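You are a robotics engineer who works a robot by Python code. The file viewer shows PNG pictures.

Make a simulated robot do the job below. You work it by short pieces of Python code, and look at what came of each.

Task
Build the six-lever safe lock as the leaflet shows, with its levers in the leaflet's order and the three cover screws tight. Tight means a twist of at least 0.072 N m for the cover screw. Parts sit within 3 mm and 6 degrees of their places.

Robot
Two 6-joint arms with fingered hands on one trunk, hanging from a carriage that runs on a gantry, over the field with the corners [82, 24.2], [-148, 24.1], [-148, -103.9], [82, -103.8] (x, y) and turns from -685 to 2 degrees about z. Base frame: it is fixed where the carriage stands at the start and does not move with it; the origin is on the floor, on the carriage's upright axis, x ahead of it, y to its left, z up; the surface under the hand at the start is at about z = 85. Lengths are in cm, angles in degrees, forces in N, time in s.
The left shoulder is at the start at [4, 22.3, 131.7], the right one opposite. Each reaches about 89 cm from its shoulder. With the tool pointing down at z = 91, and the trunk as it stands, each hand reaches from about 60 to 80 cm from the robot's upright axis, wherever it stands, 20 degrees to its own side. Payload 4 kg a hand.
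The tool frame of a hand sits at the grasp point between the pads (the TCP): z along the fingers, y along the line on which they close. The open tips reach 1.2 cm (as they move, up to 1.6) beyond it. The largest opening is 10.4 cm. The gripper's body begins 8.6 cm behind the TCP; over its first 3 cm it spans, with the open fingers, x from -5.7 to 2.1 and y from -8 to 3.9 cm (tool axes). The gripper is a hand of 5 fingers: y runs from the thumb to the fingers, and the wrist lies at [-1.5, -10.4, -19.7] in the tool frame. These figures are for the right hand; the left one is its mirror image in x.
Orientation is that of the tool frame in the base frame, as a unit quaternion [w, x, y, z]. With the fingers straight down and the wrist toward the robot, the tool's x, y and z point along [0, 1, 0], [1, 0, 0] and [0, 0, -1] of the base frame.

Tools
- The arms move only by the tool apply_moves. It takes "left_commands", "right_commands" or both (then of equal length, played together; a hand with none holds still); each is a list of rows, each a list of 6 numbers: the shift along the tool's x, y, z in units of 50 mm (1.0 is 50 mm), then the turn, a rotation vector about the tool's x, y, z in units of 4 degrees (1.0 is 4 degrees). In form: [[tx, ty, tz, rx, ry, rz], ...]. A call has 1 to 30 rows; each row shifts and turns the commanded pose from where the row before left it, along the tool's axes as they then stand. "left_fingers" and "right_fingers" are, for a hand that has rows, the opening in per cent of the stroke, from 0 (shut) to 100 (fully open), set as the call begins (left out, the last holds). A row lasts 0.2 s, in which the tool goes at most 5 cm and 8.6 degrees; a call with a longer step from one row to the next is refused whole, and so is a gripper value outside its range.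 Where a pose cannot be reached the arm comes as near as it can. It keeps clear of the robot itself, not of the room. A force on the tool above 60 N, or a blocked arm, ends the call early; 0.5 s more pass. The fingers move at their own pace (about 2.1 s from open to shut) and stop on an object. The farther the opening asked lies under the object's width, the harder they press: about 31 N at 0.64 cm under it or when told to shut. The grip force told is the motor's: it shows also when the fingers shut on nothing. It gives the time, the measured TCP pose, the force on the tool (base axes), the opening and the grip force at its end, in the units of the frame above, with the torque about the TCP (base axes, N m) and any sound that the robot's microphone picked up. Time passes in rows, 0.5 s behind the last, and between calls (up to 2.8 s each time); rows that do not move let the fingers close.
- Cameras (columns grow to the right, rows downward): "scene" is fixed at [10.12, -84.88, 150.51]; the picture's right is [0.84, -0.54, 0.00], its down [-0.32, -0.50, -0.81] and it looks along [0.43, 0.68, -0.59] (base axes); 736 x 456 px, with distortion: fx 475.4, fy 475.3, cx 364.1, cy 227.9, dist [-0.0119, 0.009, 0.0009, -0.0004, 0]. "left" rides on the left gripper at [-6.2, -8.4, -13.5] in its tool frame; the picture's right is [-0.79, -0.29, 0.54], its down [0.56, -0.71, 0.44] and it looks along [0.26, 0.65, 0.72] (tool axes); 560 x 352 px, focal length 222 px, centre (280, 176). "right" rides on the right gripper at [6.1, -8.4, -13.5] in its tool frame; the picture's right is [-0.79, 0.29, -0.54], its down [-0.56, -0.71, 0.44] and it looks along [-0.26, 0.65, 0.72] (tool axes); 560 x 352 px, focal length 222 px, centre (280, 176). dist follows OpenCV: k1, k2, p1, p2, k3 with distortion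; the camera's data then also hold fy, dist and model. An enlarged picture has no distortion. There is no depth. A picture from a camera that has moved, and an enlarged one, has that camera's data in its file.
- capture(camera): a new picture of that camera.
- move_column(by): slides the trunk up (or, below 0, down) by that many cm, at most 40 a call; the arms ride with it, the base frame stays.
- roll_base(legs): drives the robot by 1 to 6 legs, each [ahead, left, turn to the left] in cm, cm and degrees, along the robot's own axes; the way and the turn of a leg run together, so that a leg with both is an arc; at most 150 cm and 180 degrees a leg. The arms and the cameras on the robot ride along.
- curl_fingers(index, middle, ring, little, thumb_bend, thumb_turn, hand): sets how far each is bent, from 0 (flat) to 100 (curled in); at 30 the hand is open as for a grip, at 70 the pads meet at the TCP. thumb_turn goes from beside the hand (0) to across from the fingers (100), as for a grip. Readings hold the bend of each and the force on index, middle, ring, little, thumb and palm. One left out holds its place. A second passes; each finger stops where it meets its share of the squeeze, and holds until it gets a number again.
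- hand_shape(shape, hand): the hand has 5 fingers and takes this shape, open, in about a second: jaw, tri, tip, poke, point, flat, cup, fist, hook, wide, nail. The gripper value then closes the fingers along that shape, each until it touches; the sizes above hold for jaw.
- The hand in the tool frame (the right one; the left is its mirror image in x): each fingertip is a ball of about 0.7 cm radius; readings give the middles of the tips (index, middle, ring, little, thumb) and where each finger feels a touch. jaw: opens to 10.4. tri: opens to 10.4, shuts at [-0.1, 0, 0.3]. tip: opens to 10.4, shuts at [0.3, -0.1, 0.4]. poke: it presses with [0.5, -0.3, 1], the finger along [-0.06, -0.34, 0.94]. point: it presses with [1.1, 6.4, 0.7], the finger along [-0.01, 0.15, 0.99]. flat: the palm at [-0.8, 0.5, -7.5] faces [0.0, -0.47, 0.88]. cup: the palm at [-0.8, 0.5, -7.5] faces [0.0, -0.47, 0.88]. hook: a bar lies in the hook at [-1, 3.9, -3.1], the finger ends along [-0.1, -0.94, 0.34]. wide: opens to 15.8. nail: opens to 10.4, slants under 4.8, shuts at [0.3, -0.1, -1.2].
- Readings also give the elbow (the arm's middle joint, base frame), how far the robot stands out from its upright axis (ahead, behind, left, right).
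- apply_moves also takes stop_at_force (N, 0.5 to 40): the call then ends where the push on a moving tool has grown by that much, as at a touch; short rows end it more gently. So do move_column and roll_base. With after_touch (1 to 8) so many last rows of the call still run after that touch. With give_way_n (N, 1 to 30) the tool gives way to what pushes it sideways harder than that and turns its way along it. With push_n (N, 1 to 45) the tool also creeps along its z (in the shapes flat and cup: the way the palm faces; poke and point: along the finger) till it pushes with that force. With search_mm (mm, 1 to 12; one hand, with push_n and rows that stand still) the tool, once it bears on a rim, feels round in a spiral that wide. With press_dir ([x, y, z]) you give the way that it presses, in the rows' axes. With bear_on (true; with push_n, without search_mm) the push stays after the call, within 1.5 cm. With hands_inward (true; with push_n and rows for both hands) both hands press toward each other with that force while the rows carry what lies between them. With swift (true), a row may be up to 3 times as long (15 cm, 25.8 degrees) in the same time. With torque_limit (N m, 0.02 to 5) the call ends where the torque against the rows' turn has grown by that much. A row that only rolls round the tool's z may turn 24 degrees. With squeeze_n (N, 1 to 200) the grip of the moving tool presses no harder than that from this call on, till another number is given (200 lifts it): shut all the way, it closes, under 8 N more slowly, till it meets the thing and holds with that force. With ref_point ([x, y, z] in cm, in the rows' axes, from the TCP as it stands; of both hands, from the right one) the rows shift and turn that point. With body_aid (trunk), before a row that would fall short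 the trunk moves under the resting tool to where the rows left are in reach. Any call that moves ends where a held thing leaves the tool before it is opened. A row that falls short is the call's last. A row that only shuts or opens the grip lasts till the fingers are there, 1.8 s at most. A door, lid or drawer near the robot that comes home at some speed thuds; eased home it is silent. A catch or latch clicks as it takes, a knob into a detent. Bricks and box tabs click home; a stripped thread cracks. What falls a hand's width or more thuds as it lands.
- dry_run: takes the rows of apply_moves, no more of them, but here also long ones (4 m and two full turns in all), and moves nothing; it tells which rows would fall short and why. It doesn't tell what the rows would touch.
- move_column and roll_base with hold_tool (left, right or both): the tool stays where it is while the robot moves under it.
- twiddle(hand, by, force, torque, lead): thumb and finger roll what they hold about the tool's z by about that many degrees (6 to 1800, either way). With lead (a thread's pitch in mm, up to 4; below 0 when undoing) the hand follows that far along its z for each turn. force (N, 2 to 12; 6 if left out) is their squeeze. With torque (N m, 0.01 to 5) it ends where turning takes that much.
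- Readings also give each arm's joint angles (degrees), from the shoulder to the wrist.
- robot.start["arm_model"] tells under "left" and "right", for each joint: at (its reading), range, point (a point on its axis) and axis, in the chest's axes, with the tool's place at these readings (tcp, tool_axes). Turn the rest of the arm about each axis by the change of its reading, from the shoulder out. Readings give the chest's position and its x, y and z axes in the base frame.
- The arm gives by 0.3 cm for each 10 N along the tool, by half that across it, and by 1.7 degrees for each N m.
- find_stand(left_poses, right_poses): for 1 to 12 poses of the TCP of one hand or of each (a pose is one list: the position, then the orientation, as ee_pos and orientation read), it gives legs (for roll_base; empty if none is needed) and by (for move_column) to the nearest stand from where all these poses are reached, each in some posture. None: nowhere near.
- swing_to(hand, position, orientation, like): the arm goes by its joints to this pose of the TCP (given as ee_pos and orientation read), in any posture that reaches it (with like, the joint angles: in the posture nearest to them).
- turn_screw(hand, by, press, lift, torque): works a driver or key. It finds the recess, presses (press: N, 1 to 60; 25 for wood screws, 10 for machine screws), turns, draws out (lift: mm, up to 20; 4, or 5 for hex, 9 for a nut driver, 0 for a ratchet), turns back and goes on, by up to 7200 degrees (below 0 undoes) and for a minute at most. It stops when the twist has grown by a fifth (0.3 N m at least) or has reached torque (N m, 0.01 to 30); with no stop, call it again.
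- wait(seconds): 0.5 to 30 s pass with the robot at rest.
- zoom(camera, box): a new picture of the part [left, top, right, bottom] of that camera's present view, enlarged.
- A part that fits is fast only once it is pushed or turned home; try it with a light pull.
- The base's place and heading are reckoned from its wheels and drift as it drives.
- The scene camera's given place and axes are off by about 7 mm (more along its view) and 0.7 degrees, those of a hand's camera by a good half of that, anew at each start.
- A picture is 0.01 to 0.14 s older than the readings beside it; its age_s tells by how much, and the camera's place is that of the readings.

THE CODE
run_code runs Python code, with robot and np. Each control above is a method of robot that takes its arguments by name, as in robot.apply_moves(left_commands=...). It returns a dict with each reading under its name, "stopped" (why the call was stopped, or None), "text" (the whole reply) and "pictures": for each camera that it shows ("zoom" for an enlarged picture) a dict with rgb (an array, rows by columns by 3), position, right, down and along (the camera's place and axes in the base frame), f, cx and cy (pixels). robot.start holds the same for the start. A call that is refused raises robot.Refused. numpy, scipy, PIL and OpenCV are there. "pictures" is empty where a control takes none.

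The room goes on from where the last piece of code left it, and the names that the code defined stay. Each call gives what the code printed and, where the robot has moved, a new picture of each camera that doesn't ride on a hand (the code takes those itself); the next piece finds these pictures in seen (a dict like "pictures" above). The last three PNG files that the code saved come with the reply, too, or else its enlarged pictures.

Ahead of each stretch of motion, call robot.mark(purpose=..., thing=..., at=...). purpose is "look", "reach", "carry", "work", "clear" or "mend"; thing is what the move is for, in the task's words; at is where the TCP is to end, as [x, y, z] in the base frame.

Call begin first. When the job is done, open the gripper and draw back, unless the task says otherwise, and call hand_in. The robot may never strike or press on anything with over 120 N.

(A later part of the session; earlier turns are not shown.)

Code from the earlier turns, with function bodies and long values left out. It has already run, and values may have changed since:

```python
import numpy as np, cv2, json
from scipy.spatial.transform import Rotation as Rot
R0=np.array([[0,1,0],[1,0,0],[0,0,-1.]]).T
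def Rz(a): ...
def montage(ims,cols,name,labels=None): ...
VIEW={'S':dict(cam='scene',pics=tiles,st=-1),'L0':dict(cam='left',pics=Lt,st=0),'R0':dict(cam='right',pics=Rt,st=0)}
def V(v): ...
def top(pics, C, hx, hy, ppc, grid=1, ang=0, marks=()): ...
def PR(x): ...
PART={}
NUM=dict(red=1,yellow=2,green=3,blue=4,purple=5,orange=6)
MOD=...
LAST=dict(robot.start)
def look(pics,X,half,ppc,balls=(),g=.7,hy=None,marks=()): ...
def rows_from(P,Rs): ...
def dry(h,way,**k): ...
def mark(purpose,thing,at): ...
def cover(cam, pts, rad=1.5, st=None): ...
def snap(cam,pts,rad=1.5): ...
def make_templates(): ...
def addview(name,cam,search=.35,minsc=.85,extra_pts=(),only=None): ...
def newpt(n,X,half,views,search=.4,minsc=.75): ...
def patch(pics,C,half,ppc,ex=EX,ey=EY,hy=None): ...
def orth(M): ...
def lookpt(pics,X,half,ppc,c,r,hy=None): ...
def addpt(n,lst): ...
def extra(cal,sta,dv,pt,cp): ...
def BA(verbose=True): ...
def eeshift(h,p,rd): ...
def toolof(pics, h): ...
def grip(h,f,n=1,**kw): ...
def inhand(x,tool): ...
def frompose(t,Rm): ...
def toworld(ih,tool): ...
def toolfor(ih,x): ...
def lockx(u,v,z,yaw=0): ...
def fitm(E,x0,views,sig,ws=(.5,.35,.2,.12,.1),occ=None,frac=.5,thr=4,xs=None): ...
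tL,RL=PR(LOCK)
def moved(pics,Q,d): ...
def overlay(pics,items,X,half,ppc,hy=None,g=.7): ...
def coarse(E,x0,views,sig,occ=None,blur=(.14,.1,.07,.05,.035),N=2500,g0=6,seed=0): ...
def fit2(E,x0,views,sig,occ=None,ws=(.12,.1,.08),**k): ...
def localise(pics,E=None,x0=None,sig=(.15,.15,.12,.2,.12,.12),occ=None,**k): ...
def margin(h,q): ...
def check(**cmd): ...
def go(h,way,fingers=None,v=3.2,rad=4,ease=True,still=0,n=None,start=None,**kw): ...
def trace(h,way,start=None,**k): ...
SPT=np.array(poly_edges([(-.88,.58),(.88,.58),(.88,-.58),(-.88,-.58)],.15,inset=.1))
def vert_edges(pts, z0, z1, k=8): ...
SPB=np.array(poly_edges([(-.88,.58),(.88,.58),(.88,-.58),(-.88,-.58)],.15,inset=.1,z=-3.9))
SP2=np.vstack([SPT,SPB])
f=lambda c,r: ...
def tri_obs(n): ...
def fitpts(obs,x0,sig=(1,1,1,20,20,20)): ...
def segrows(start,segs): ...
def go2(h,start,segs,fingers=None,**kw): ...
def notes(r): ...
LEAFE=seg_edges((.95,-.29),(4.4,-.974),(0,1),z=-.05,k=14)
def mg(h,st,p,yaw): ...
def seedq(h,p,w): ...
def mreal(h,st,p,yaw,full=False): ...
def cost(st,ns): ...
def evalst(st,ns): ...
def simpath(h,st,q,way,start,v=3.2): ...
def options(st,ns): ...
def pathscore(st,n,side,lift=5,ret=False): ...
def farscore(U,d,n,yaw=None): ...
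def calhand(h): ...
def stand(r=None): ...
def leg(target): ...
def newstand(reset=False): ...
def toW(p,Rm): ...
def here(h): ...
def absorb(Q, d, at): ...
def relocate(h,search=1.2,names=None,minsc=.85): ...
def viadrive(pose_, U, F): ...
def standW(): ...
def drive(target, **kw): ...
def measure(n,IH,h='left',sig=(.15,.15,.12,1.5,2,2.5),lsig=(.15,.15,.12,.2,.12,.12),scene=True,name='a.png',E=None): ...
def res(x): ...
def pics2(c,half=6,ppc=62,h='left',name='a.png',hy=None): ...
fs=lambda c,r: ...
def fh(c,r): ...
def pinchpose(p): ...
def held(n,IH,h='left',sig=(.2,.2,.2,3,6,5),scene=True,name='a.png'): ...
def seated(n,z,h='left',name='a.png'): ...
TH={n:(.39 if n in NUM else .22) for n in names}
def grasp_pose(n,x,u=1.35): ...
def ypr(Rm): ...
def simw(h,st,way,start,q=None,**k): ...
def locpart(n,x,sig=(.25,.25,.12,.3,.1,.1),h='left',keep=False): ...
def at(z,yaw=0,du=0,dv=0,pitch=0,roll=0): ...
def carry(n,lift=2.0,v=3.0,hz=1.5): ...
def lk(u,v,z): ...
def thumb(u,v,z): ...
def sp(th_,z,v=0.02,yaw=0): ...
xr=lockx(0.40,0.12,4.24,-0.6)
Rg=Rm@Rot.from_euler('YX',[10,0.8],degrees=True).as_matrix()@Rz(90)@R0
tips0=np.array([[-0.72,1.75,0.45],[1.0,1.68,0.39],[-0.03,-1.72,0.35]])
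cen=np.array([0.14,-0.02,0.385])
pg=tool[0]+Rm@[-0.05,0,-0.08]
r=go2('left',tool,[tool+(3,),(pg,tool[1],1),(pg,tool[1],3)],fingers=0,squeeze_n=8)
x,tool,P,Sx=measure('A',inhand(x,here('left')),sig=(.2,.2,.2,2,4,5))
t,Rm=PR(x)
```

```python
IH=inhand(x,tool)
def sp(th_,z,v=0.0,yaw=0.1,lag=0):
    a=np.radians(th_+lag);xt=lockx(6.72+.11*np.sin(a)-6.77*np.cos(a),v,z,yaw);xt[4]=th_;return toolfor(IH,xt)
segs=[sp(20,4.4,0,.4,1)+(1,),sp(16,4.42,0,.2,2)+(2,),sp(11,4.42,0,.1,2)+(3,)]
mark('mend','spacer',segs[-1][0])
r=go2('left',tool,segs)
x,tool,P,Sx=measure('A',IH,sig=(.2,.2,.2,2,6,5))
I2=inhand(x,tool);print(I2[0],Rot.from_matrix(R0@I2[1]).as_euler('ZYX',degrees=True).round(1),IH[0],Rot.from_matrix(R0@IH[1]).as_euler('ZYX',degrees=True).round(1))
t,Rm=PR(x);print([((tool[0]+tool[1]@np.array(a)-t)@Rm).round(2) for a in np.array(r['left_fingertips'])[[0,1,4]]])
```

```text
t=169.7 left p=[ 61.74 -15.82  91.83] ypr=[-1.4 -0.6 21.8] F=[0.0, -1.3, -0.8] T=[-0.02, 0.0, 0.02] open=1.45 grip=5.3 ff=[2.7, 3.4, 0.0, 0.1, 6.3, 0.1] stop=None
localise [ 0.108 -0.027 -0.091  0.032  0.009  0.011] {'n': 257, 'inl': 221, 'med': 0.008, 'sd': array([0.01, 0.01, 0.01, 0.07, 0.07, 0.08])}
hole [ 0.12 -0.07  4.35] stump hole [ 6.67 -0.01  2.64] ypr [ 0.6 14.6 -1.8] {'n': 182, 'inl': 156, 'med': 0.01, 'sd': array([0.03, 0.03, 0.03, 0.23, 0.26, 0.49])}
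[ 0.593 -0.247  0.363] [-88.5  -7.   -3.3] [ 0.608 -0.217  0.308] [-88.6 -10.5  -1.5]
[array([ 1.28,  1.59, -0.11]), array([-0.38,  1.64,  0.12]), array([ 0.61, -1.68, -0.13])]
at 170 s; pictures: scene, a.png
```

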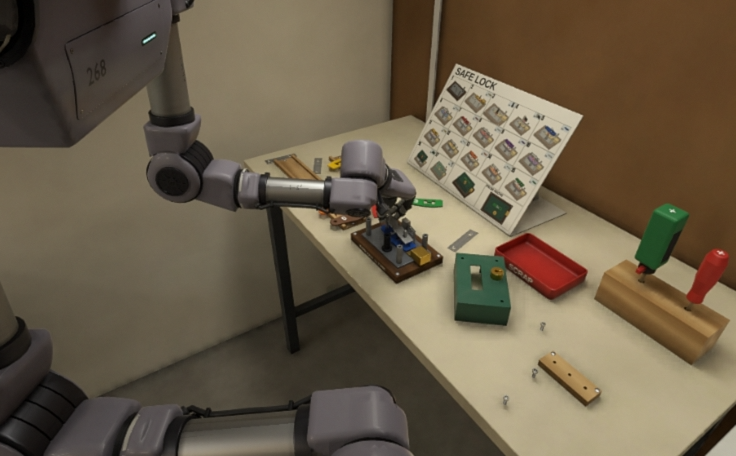

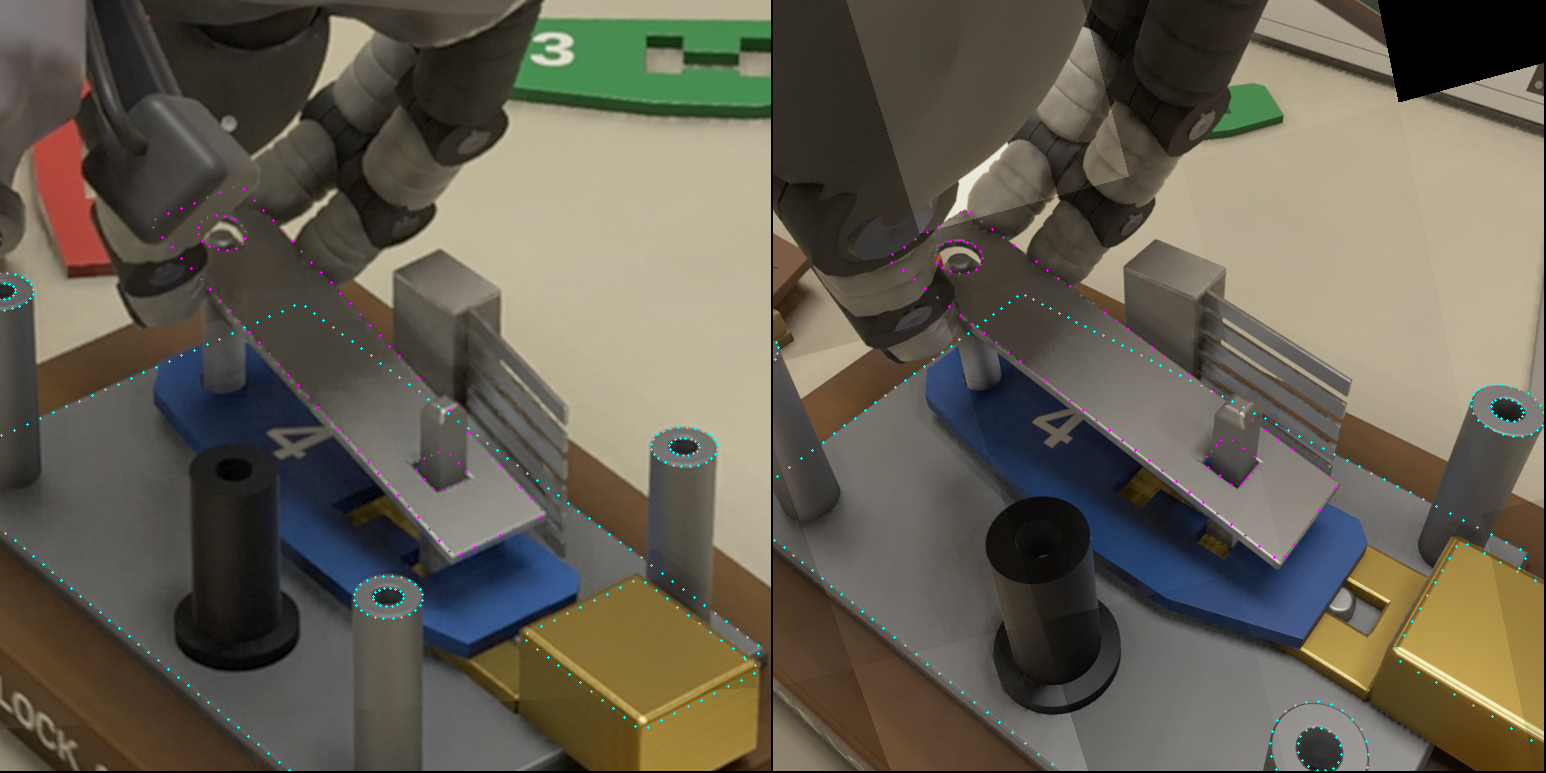

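```python
IH=I2
def sp(th_,z,v=0.0,yaw=0.1,lag=0,us=6.74):
    a=np.radians(th_+lag);xt=lockx(us+.11*np.sin(a)-6.77*np.cos(a),v,z,yaw);xt[4]=th_;return toolfor(IH,xt)
segs=[sp(9,4.35,0.02,.1,1)+(2,),sp(5,4.05,0.02,0,2)+(2,),sp(1,3.55,0.02,0,2)+(2,)]
mark('mend','spacer',segs[-1][0])
r=go2('left',tool,segs,stop_at_force=4)
x,tool,P,Sx=measure('A',IH,sig=(.2,.2,.3,2,6,5))
I2=inhand(x,tool);print(I2[0],Rot.from_matrix(R0@I2[1]).as_euler('ZYX',degrees=True).round(1),IH[0],Rot.from_matrix(R0@IH[1]).as_euler('ZYX',degrees=True).round(1))
t,Rm=PR(x);print([((tool[0]+tool[1]@np.array(a)-t)@Rm).round(2) for a in np.array(r['left_fingertips'])[[0,1,4]]])
```

```text
t=171.4 left p=[ 61.68 -15.59  91.16] ypr=[-2.  -2.7  8.1] F=[-0.5, -0.2, -0.6] T=[-0.01, 0.0, 0.01] open=1.47 grip=5.7 ff=[2.9, 3.3, 0.0, 0.0, 6.5, 0.0] stop=None
localise [ 0.017  0.088 -0.235  0.015  0.042  0.042] {'n': 246, 'inl': 200, 'med': 0.013, 'sd': array([0.01, 0.01, 0.01, 0.07, 0.09, 0.09])}
hole [-0.01  0.01  3.52] stump hole [6.76 0.04 3.34] ypr [0.3 1.5 1.4] {'n': 195, 'inl': 171, 'med': 0.009, 'sd': array([0.02, 0.02, 0.02, 0.18, 0.18, 0.43])}
[ 0.606 -0.272  0.352] [-88.1  -6.4  -1.7] [ 0.593 -0.247  0.363] [-88.5  -7.   -3.3]
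[array([ 1.3 ,  1.6 , -0.16]), array([-0.34,  1.46,  0.06]), array([ 0.61, -1.67, -0.08])]
at 171 s; pictures: scene, a.png
```

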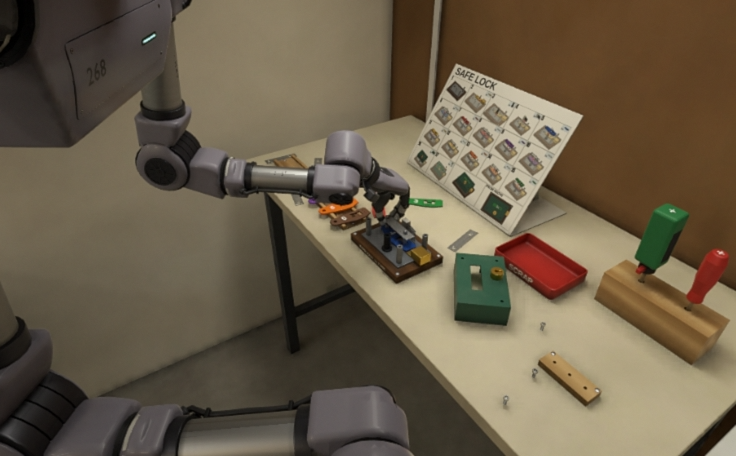

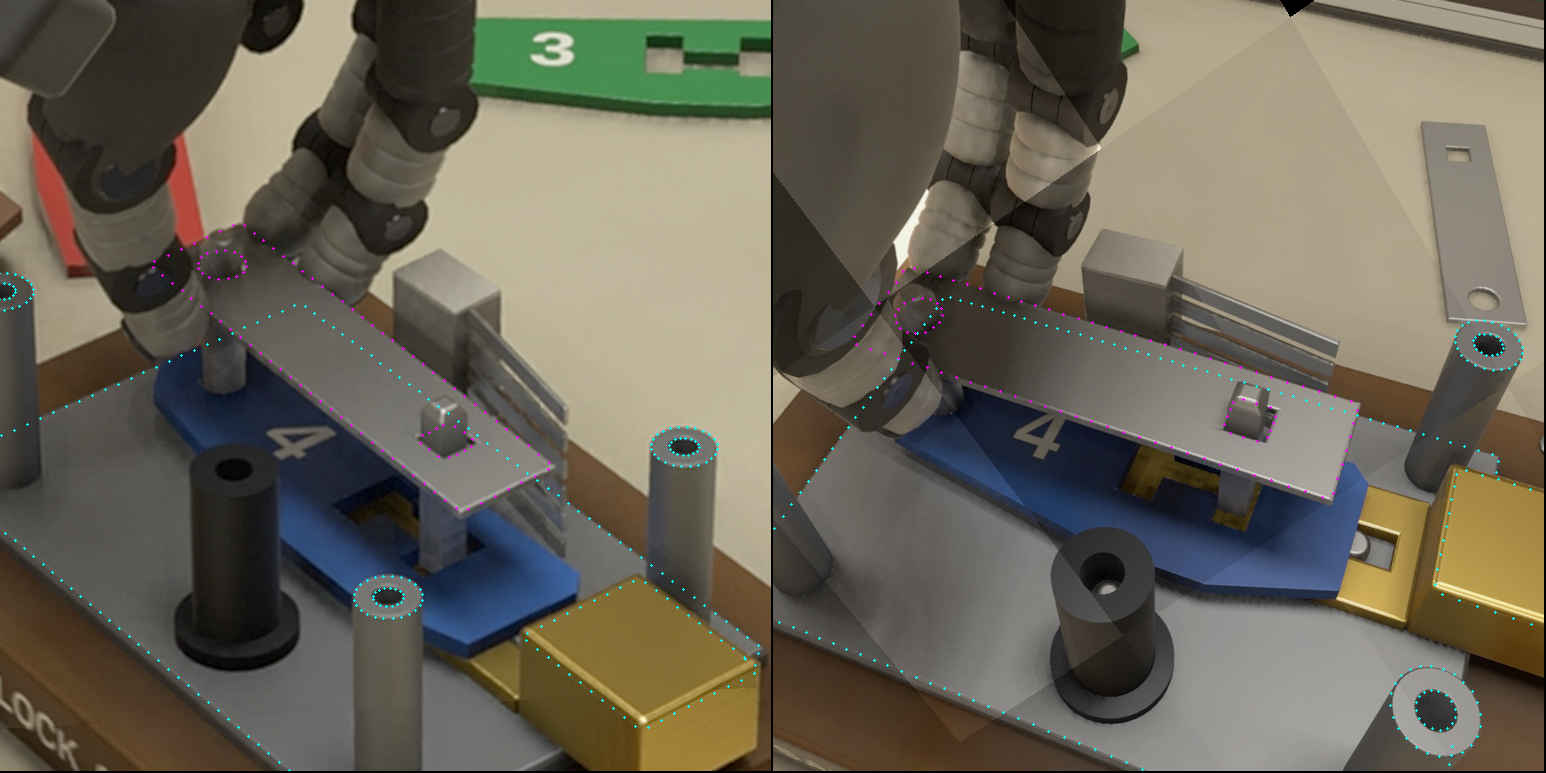

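```python
IH=I2
mark('carry','spacer',at(2.2)[0])
r=go2('left',tool,[at(2.2,pitch=-0.5)+(3,)],stop_at_force=2.5)
mark('clear','spacer',at(2.2)[0])
r=grip('left',30)
xs,tool=seated('A',1.08)
```

```text
t=172.5 left p=[ 61.73 -15.63  89.88] ypr=[-2.  -1.5  6. ] F=[0.3, -0.7, -0.9] T=[0.02, 0.01, -0.03] open=1.58 grip=5.8 ff=[2.9, 3.0, 0.1, 0.0, 6.2, 0.1] stop=None
t=173.9 left p=[ 61.73 -15.63  89.89] ypr=[-2.  -1.5  6. ] F=[0.5, -0.2, 0.9] T=[-0.05, -0.02, -0.01] open=2.87 grip=0.1 ff=[0.1, 0.0, 0.0, 0.0, 0.0, 0.1] stop=None
tips [[-0.77, 2.34, 0.56], [0.97, 2.15, 0.41], [2.54, -0.67, -5.63], [4.16, -0.87, -6.36], [-0.04, -2.42, 0.33]]
localise [ 0.099  0.068 -0.167 -0.027  0.042  0.08 ] {'n': 266, 'inl': 216, 'med': 0.014, 'sd': array([0.01, 0.01, 0.01, 0.07, 0.08, 0.08])}
want z 1.08 hole [-0.01 -0.02  1.09] stump hole [6.76 0.1  1.04] ypr [1.  0.5 1.2] {'n': 181, 'inl': 166, 'med': 0.008, 'sd': array([0.02, 0.02, 0.02, 0.18, 0.2 , 0.45])}
at 174 s; pictures: scene, a.png
```

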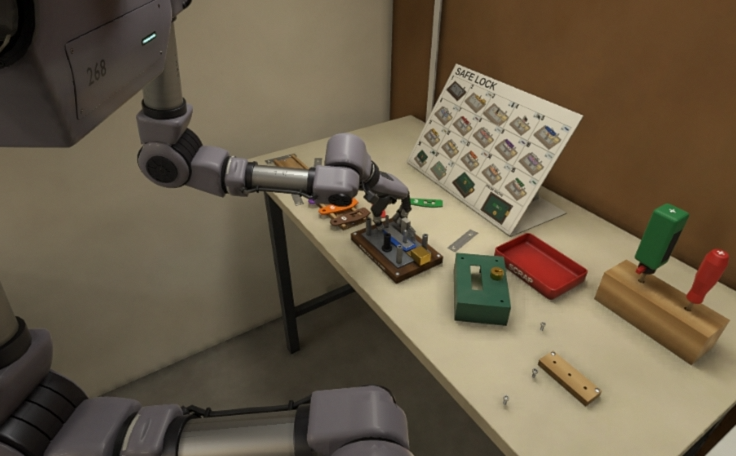

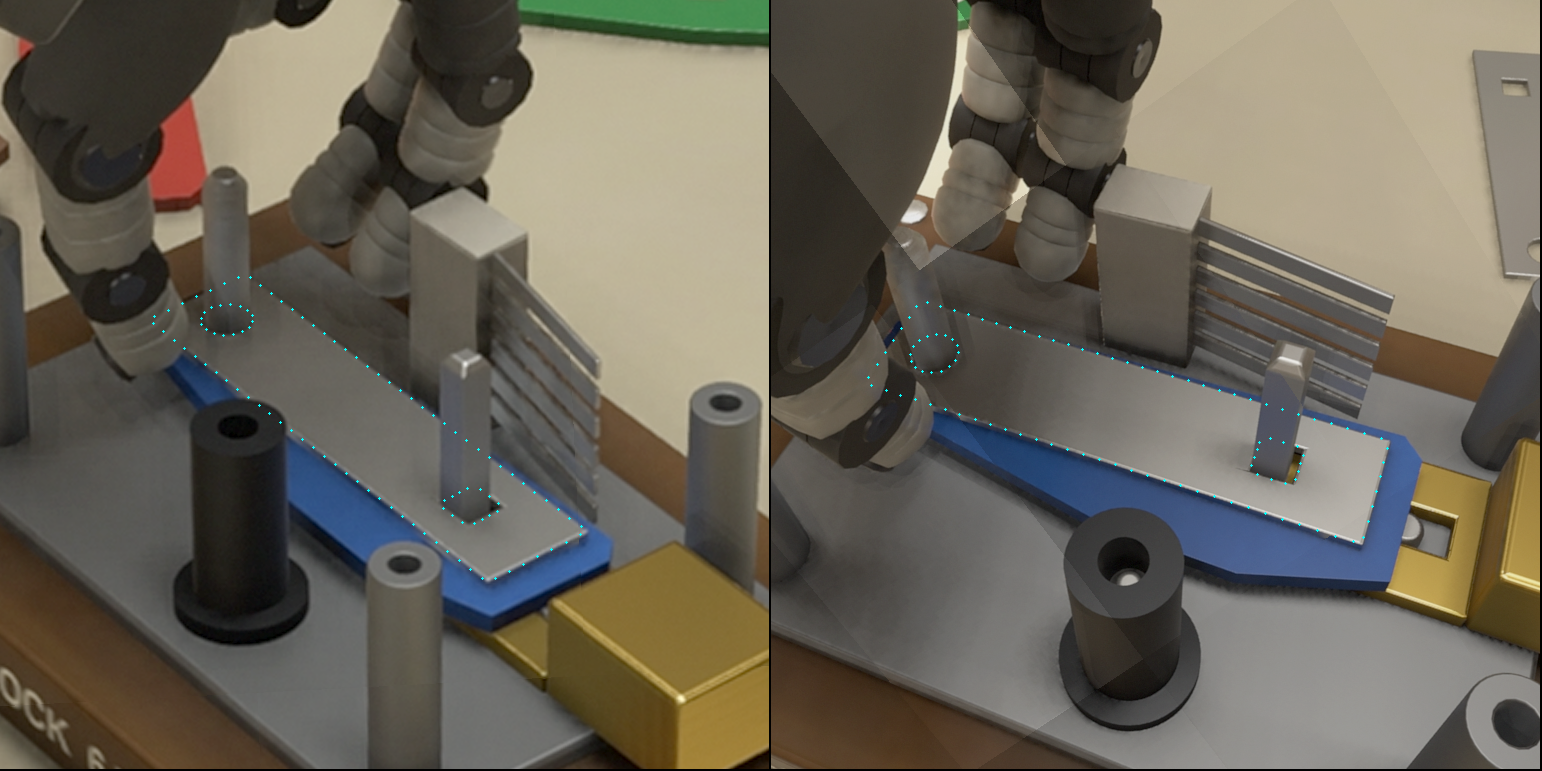

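```python
t,Rm=PR(PART['red'])
Sx=snap('scene',[t+Rm@[3,0,0]],8)
ims=[top(V('L0'),np.array([68,-2,86.3]),7,7,50),look(Sx,t+Rm@[2,0,0],7,50)]
montage(ims,2,'a.png');print(list(VIEW.keys()))
```

```text
['S', 'L0', 'R0', 'R1', 'R2', 'L1']
at 174 s; pictures: a.png
```

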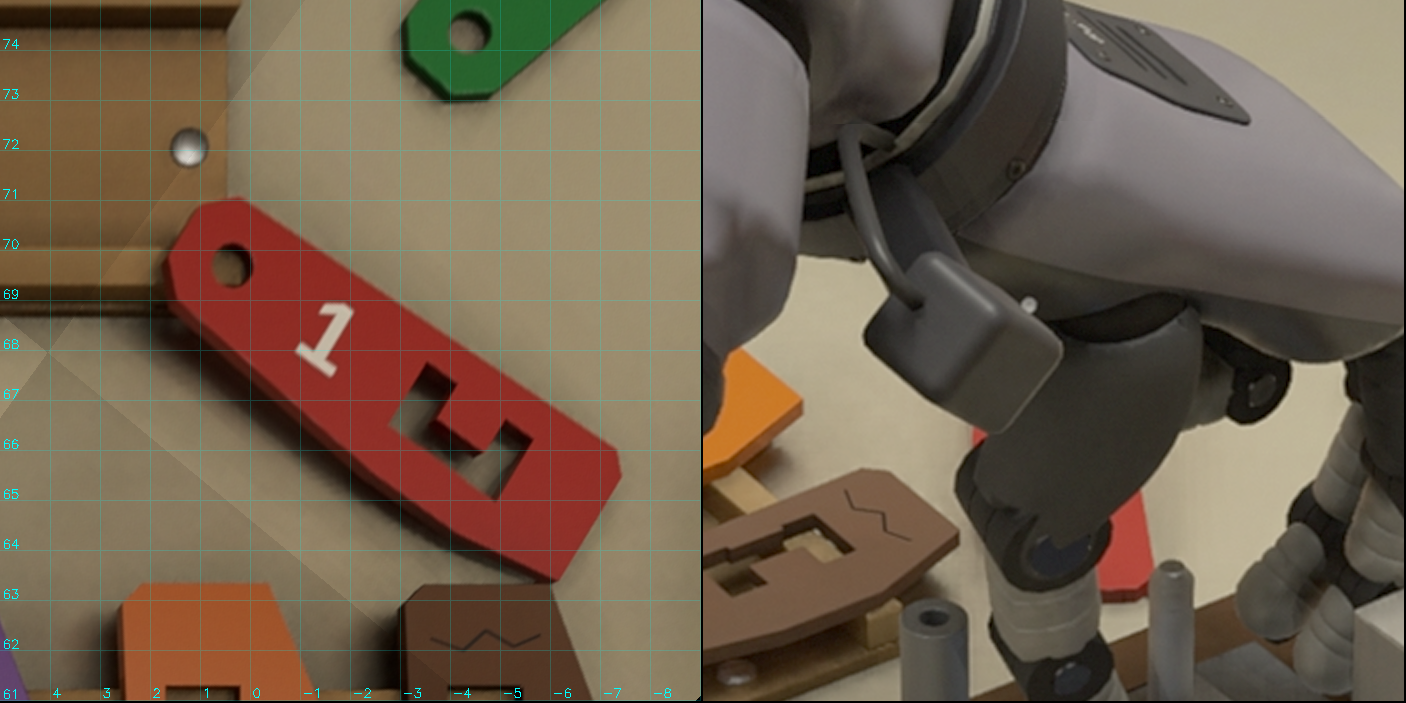

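```python
TIPS=np.array([[-0.74,1.95,0.47],[1.0,1.82,0.39],[-0.03,-1.95,0.34]])
def tri_pose(n,x,pre=8,u0=0.55,dz=-0.02):
    t,Rm=PR(x)
    if n in NUM:
        b=1.7+.1*NUM[n];vt=1.17+(u0+.6)*.35/9.3;vb=-1.17-(u0+.6)/5.17*(b-1.17);ang=1.5
    else:vt,vb,ang=1.07,-1.07,0
    Rg=Rm@Rz(ang)@Rot.from_euler('YX',[pre,1.0],degrees=True).as_matrix()@Rz(90)@R0
    return t+Rm@[u0,(vt+vb)/2,-TH[n]/2+dz]-Rg@[0.13,-0.03,0.385],Rg
def tipsin(x,tool,r=None,h='left'):
    t,Rm=PR(x);r=r or LAST;print('tips in part',[((tool[0]+tool[1]@np.array(a)-t)@Rm).round(2).tolist() for a in np.array(r[h+'_fingertips'])[[0,1,4]]])
pg,Rg=tri_pose('red',PART['red']);t,Rm=PR(PART['red'])
print(ypr(Rg),[((pg+Rg@a-t)@Rm).round(2) for a in TIPS])
pre=pg+[0,0,2.0]
way=[(tool[0]+[0,0.15,4.3],tool[1]),(np.r_[pre[:2]+[-.5,-1.5],tool[0][2]+4.0],Rg),(pre,Rg)]
print(simw('left',standW(),way+[(pg,Rg)],tool))
```

```text
[-29.472  -1.236  15.957] [array([ 1.35,  1.95, -0.39]), array([-0.36,  1.78, -0.07]), array([ 0.76, -1.96, -0.23])]
(array([-22.,  32.,  88.,   2., -32.,  20.]), np.float64(14.6), 32, 8)
at 174 s; pictures: none, as the robot has not moved
```

```python
mark('clear','spacer',way[0][0])
way=[(tool[0]+[0,0.2,4.6],tool[1]),(np.r_[pre[:2]+[-.5,-1.5],tool[0][2]+3.8],Rg),(pre,Rg)]
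mark('reach','red lever 1',pg)
r=go('left',way,start=tool,v=3.0,rad=2.0,fingers=None)
P,tool=locpart('red',PART['red'])
Sx=snap('scene',[t+Rm@[3,0,0]],7)
montage([overlay(v,[(MOD['red'],PART['red'])],t+Rm@[3,0,0],6,62) for v in (Sx,P)],2,'a.png');tipsin(PART['red'],tool)
```

```text
t=176.8 left p=[69.1  -0.19 88.64] ypr=[-30.   -1.4  15.9] F=[0.0, 0.1, -0.2] T=[-0.01, -0.01, 0.03] open=2.94 grip=0.1 ff=[0.1, 0.1, 0.0, 0.0, 0.0, 0.0] stop=None

localise [ 0.027 -0.042  0.005 -0.019  0.001 -0.009] {'n': 101, 'inl': 92, 'med': 0.012, 'sd': array([0.03, 0.01, 0.04, 0.16, 0.1 , 0.1 ])}
tips in part [[1.04, 2.42, 1.45], [-0.68, 2.34, 1.94], [0.43, -2.36, 1.68]]
at 177 s; pictures: scene, a.png
```

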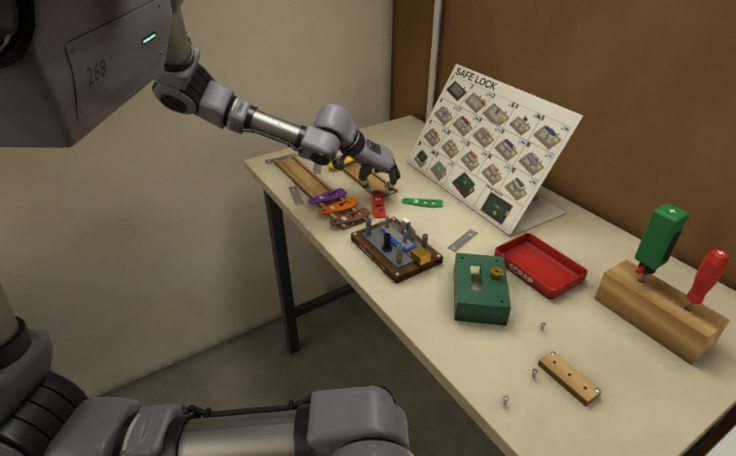

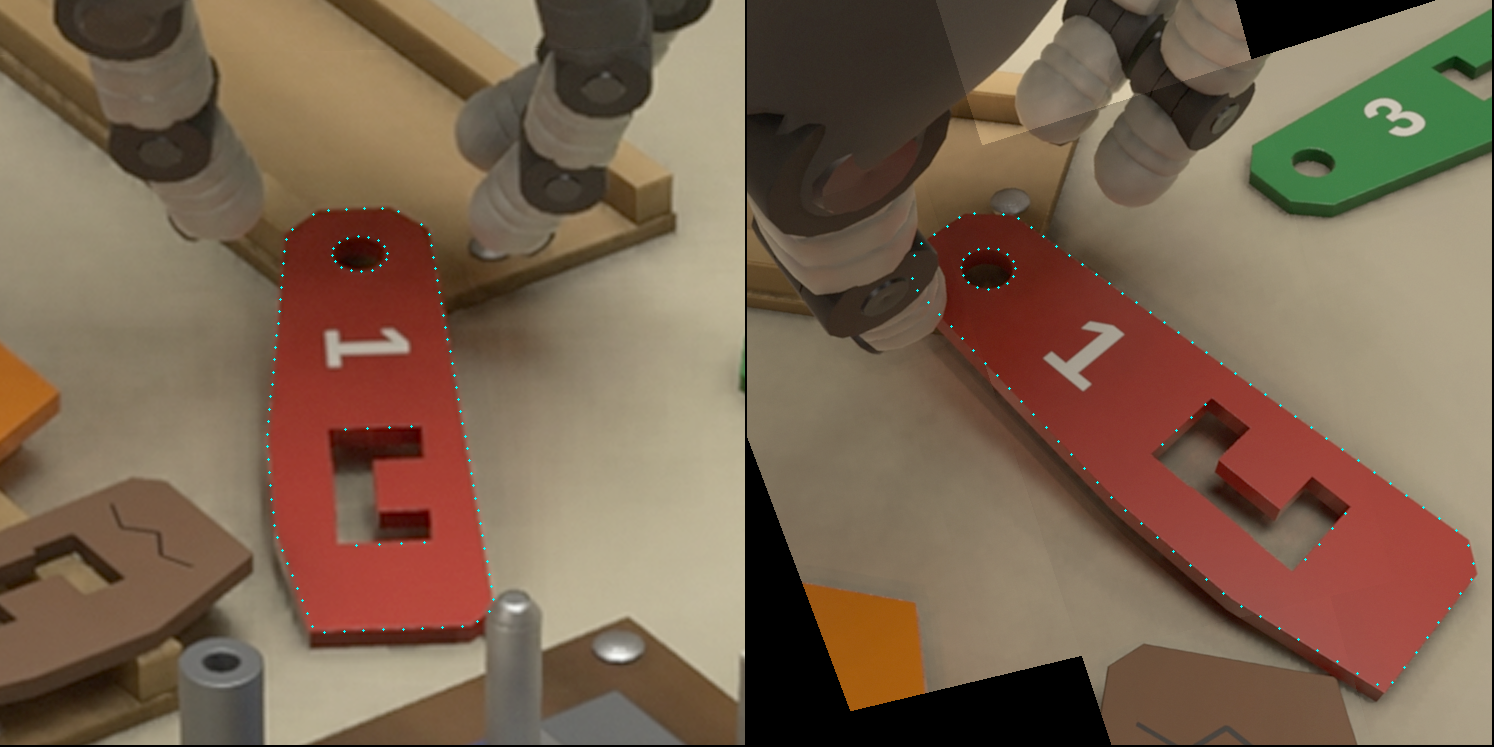

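```python
r=go2('left',tool,[(pg,Rg,3)],fingers=34,stop_at_force=2.5)
if not r['stopped']:
    r=grip('left',0,squeeze_n=12)
    x,IH,tool=held('red',inhand(PART['red'],here('left')),sig=(.2,.2,.15,2,2,4));tipsin(x,tool)
```

```text
t=178.0 left p=[69.11 -0.25 86.61] ypr=[-29.5  -1.3  15.9] F=[0.1, 1.1, -1.0] T=[-0.01, 0.02, -0.02] open=3.2 grip=0.0 ff=[0.1, 0.1, 0.0, 0.0, 0.0, 0.0] stop=None
t=179.5 left p=[69.12 -0.23 86.62] ypr=[-29.5  -1.3  15.9] F=[-0.3, -0.2, 0.0] T=[-0.01, 0.02, 0.0] open=1.8 grip=11.8 ff=[8.0, 4.8, 0.0, 0.1, 12.8, 0.0] stop=None
tips [[-0.67, 1.74, 0.44], [1.0, 1.7, 0.38], [2.64, -0.69, -6.06], [4.19, -0.95, -6.65], [0.08, -1.93, 0.3]]
world [  69.56    0.46   86.65 -121.28    7.73   -1.95] {'n': 201, 'inl': 179, 'med': 0.015, 'sd': array([0.02, 0.01, 0.02, 0.14, 0.13, 0.47])}
in hand [0.686 0.029 0.294] [] [-92.1  -8.2  -2.8]
tips in part [[1.26, 1.77, -0.24], [-0.38, 1.66, 0.05], [0.67, -1.93, -0.2]]
at 180 s; pictures: scene, a.png
```

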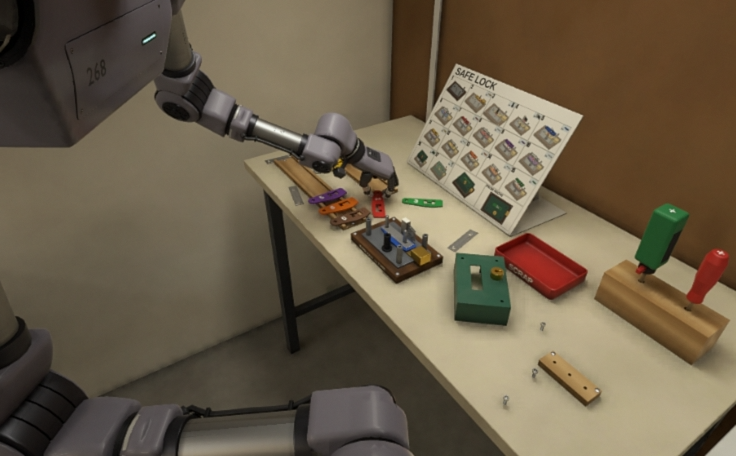

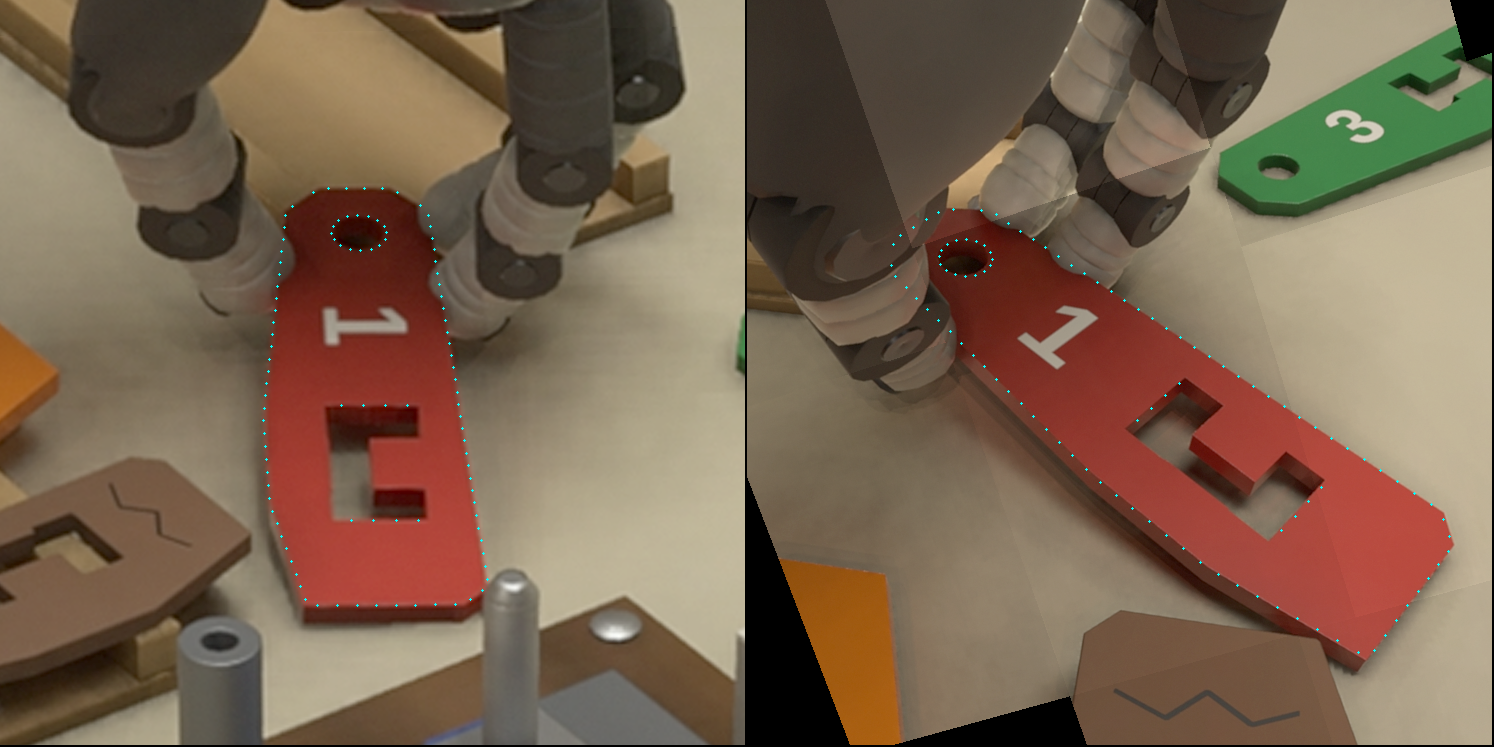

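```python
x1=x.copy();x1[:3]+=[0.3,0,0.5];x1[3]+=1.5;x1[4]=4;x1[5]=-1
x2=x.copy();x2[:3]+=[0.3,-0.3,2.5];x2[3]+=5;x2[4]=0;x2[5]=0
mark('carry','red lever 1',at(2.2)[0])
r=go2('left',tool,[toolfor(IH,x1)+(2,),toolfor(IH,x2)+(3,)])
x,I2,tool=held('red',IH);tipsin(x,tool)
```

```text
t=181.0 left p=[69.56 -0.6  89.29] ypr=[-24.2  -2.6   8.3] F=[0.1, 0.4, -0.6] T=[0.03, -0.02, 0.02] open=1.77 grip=12.1 ff=[7.8, 4.7, 0.0, 0.1, 12.4, 0.1] stop=None
world [  69.73    0.06   89.18 -114.89    4.78   -0.04] {'n': 198, 'inl': 135, 'med': 0.029, 'sd': array([0.02, 0.01, 0.02, 0.17, 0.15, 0.55])}
in hand [ 0.686 -0.065  0.182] [] [-90.9  -3.4  -2.7]
tips in part [[1.33, 1.67, -0.25], [-0.35, 1.77, -0.09], [0.71, -1.86, -0.25]]
at 181 s; pictures: scene, a.png
```

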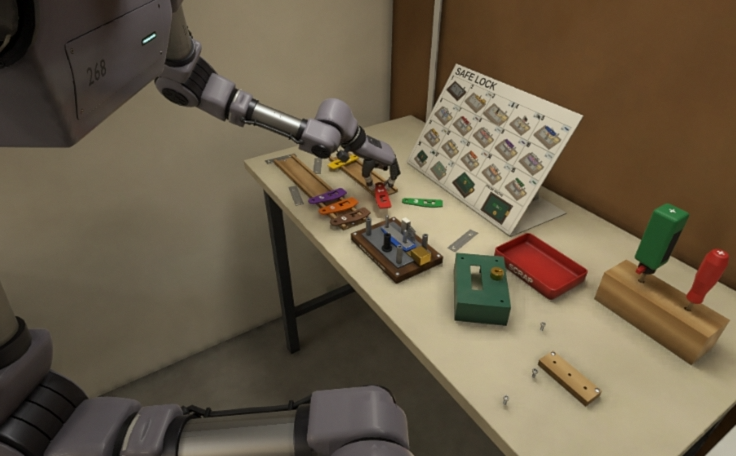

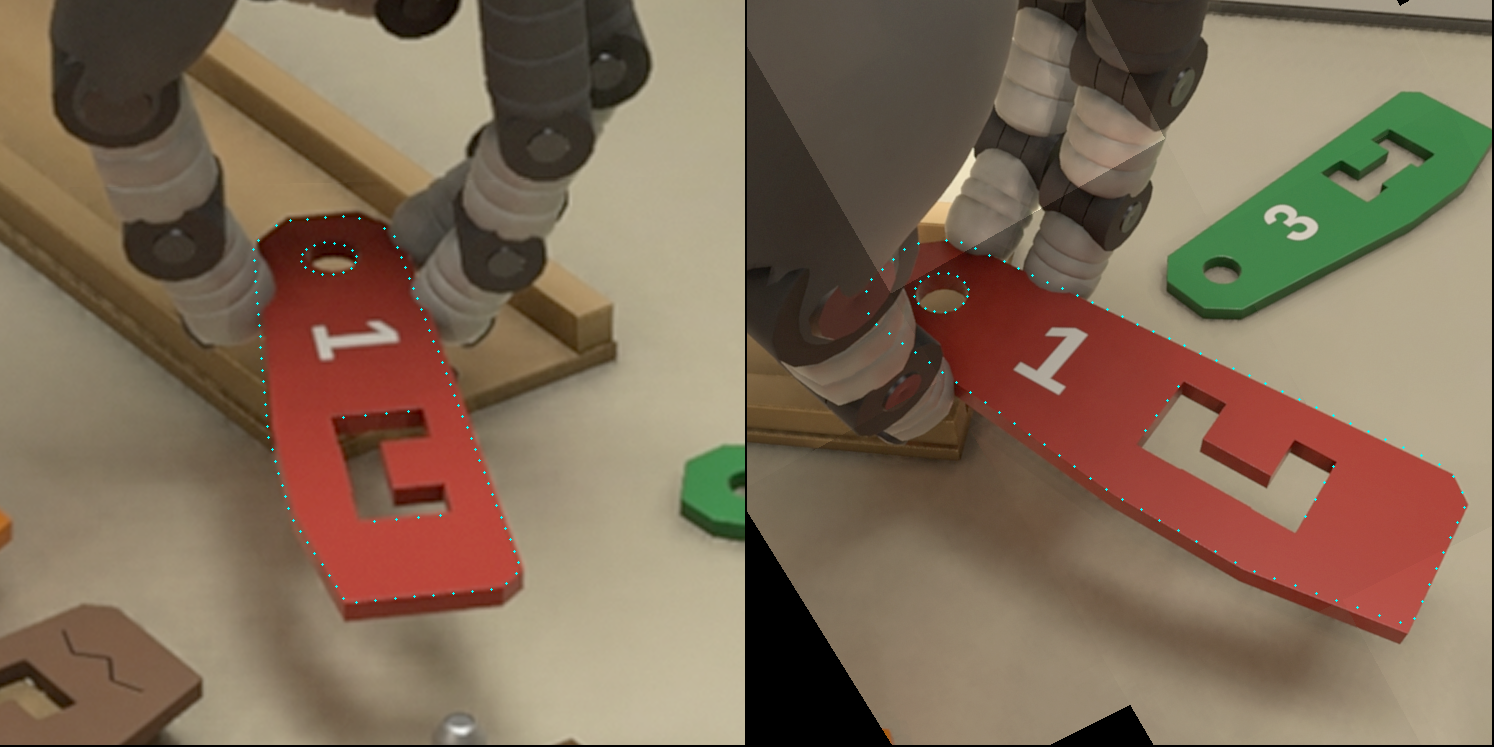

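```python
IH=I2
r=carry('red',hz=1.3)
x,tool,P,Sx=measure('red',IH,sig=(.2,.2,.2,2,4,3))
I2=inhand(x,tool);print(I2[0],Rot.from_matrix(R0@I2[1]).as_euler('ZYX',degrees=True).round(1));tipsin(x,tool)
```

```text
path (array([-17.,   4., 108., -25., -62.,  43.]), np.float64(13.9), 37, 8)
t=183.7 left p=[ 61.53 -15.46  93.41] ypr=[ 0.6 -2.8  3.6] F=[0.5, 0.2, 0.1] T=[0.03, -0.03, 0.02] open=1.79 grip=12.1 ff=[8.2, 4.7, 0.1, 0.1, 12.9, 0.0] stop=None

localise [ 0.042  0.009 -0.168  0.074 -0.02   0.037] {'n': 246, 'inl': 213, 'med': 0.013, 'sd': array([0.01, 0.01, 0.02, 0.07, 0.09, 0.09])}
hole [-0.14 -0.06  5.87] stump hole [6.63 0.01 5.72] ypr [0.5 1.3 0.2] {'n': 198, 'inl': 174, 'med': 0.012, 'sd': array([0.02, 0.02, 0.02, 0.19, 0.15, 0.31])}
[ 0.638 -0.051  0.196] [-90.3  -2.   -2.5]
tips in part [[1.31, 1.64, -0.21], [-0.35, 1.67, 0.02], [0.65, -1.89, -0.21]]
at 184 s; pictures: scene, a.png
```

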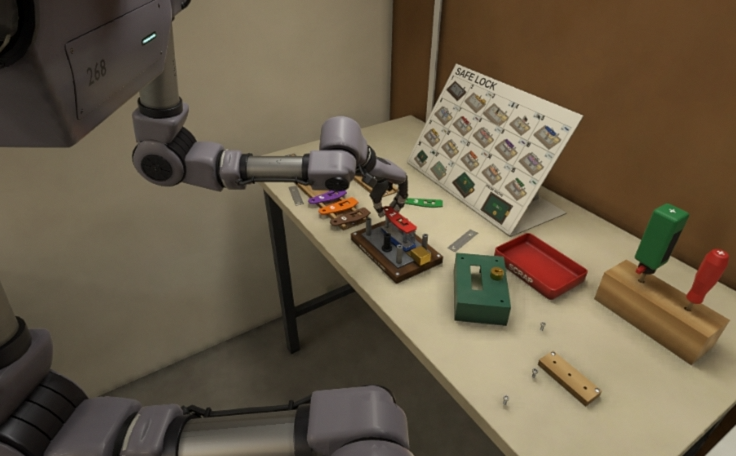

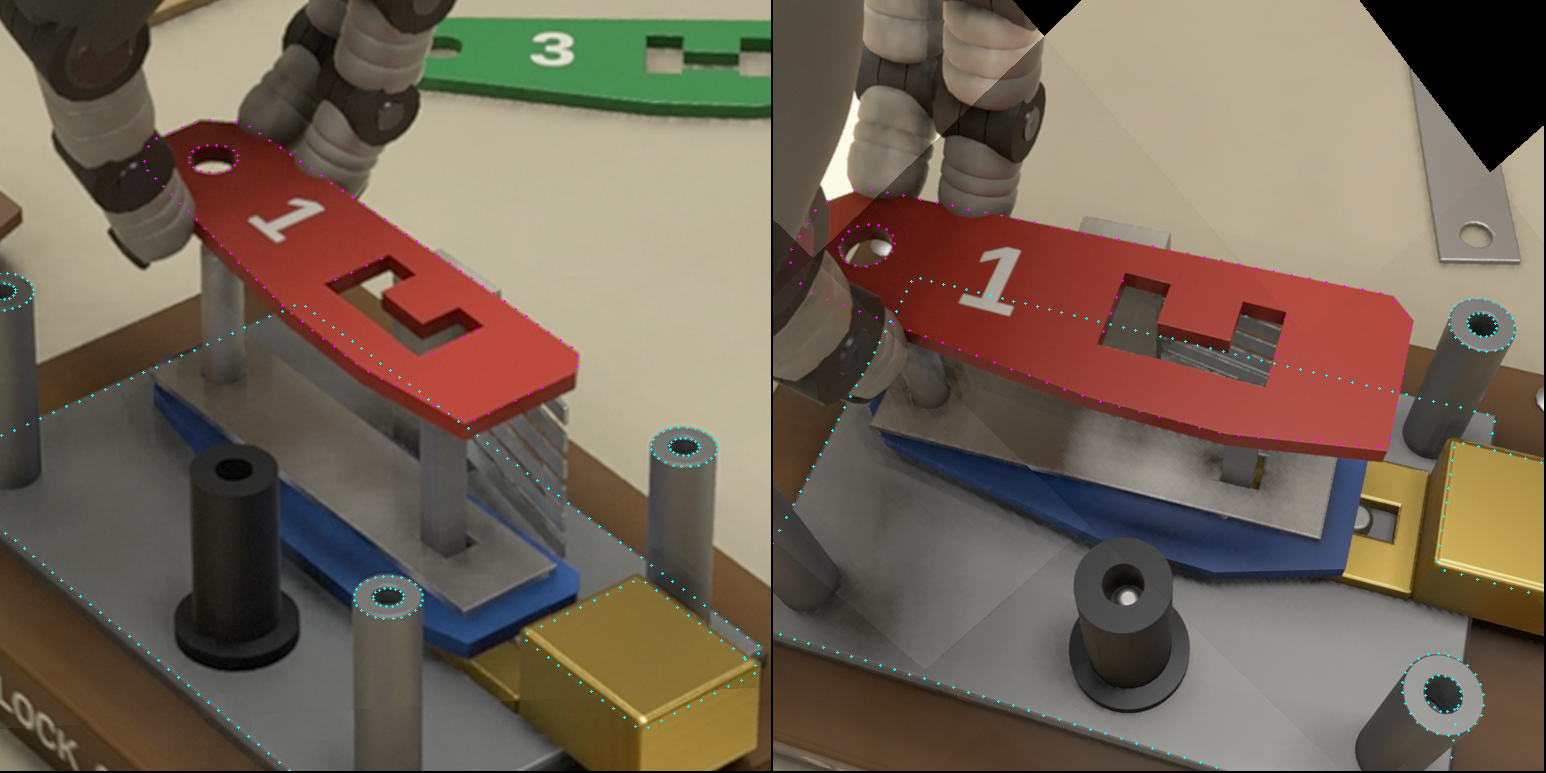

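```python
IH=I2
r=go2('left',tool,[at(4.75)+(2,),at(3.7)+(3,)],stop_at_force=2.5)
x,tool,P,Sx=measure('red',IH,sig=(.2,.2,.2,2,4,3))
I2=inhand(x,tool);print(I2[0],Rot.from_matrix(R0@I2[1]).as_euler('ZYX',degrees=True).round(1))
print(SPT, np.array(SP2).shape, np.array(LEAFE).shape, np.array(SP2)[:,:3].min(0),np.array(SP2)[:,:3].max(0),np.array(LEAFE)[:,:3].min(0),np.array(LEAFE)[:,:3].max(0),np.array(SPB).shape)
```

```text
t=185.0 left p=[ 61.49 -15.54  91.38] ypr=[ 0.1 -2.4  2.3] F=[-0.4, -0.3, 0.3] T=[-0.01, -0.02, 0.02] open=1.79 grip=12.0 ff=[8.3, 4.0, 0.0, 0.0, 12.8, 0.0] stop=None
localise [ 0.124  0.037 -0.159  0.009  0.047  0.044] {'n': 245, 'inl': 202, 'med': 0.014, 'sd': array([0.01, 0.01, 0.02, 0.07, 0.09, 0.09])}
hole [-0.01  0.03  3.7 ] stump hole [6.73 0.02 4.42] ypr [-0.1 -6.  -0.3] {'n': 193, 'inl': 174, 'med': 0.013, 'sd': array([0.02, 0.02, 0.02, 0.17, 0.12, 0.29])}
[ 0.653 -0.048  0.259] [-90.2  -8.3  -2.8]
[[-0.78   0.58   0.    -0.     1.     0.   ]
 [-0.624  0.58   0.    -0.     1.     0.   ]
 [-0.468  0.58   0.    -0.     1.     0.   ]
 [-0.312  0.58   0.    -0.     1.     0.   ]
 [-0.156  0.58   0.    -0.     1.     0.   ]
 [-0.     0.58   0.    -0.     1.     0.   ]
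 [ 0.156  0.58   0.    -0.     1.     0.   ]
 [ 0.312  0.58   0.    -0.     1.     0.   ]
 [ 0.468  0.58   0.    -0.     1.     0.   ]
 [ 0.624  0.58   0.    -0.     1.     0.   ]
 [ 0.78   0.58   0.    -0.     1.     0.   ]
 [ 0.88   0.48   0.     1.     0.     0.   ]
 [ 0.88   0.32   0.     1.     0.     0.   ]
 [ 0.88   0.16   0.     1.     0.     0.   ]
 [ 0.88   0.     0.     1.     0.     0.   ]
 [ 0.88  -0.16   0.     1.     0.     0.   ]
 [ 0.88  -0.32   0.     1.     0.     0.   ]
 [ 0.88  -0.48   0.     1.     0.     0.   ]
 [ 0.78  -0.58   0.    -0.    -1.     0.   ]
 [ 0.624 -0.58   0.    -0.    -1.     0.   ]
 [ 0.468 -0.58   0.    -0.    -1.     0.   ]
 [ 0.312 -0.58   0.    -0.    -1.     0.   ]
 [ 0.156 -0.58   0.    -0.    -1.     0.   ]
 [ 0.    -0.58   0.    -0.    -1.     0.   ]
 [-0.156 -0.58   0.    -0.    -1.     0.   ]
 [-0.312 -0.58   0.    -0.    -1.     0.   ]
 [-0.468 -0.58   0.    -0.    -1.     0.   ]
 [-0.624 -0.58   0.    -0.    -1.     0.   ]
 [-0.78  -0.58   0.    -0.    -1.     0.   ]
 [-0.88  -0.48   0.    -1.     0.     0.   ]
 [-0.88  -0.32   0.    -1.     0.     0.   ]
 [-0.88  -0.16   0.    -1.     0.     0.   ]
 [-0.88   0.     0.    -1.     0.     0.   ]
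 [-0.88   0.16   0.    -1.     0.     0.   ]
 [-0.88   0.32   0.    -1.     0.     0.   ]
 [-0.88   0.48   0.    -1.     0.     0.   ]] (72, 6) (14, 6) [-0.88 -0.58 -3.9 ] [0.88 0.58 0.  ] [ 1.467 -0.871 -0.05 ] [ 3.883 -0.393 -0.05 ] (36, 6)
at 185 s; pictures: scene, a.png
```

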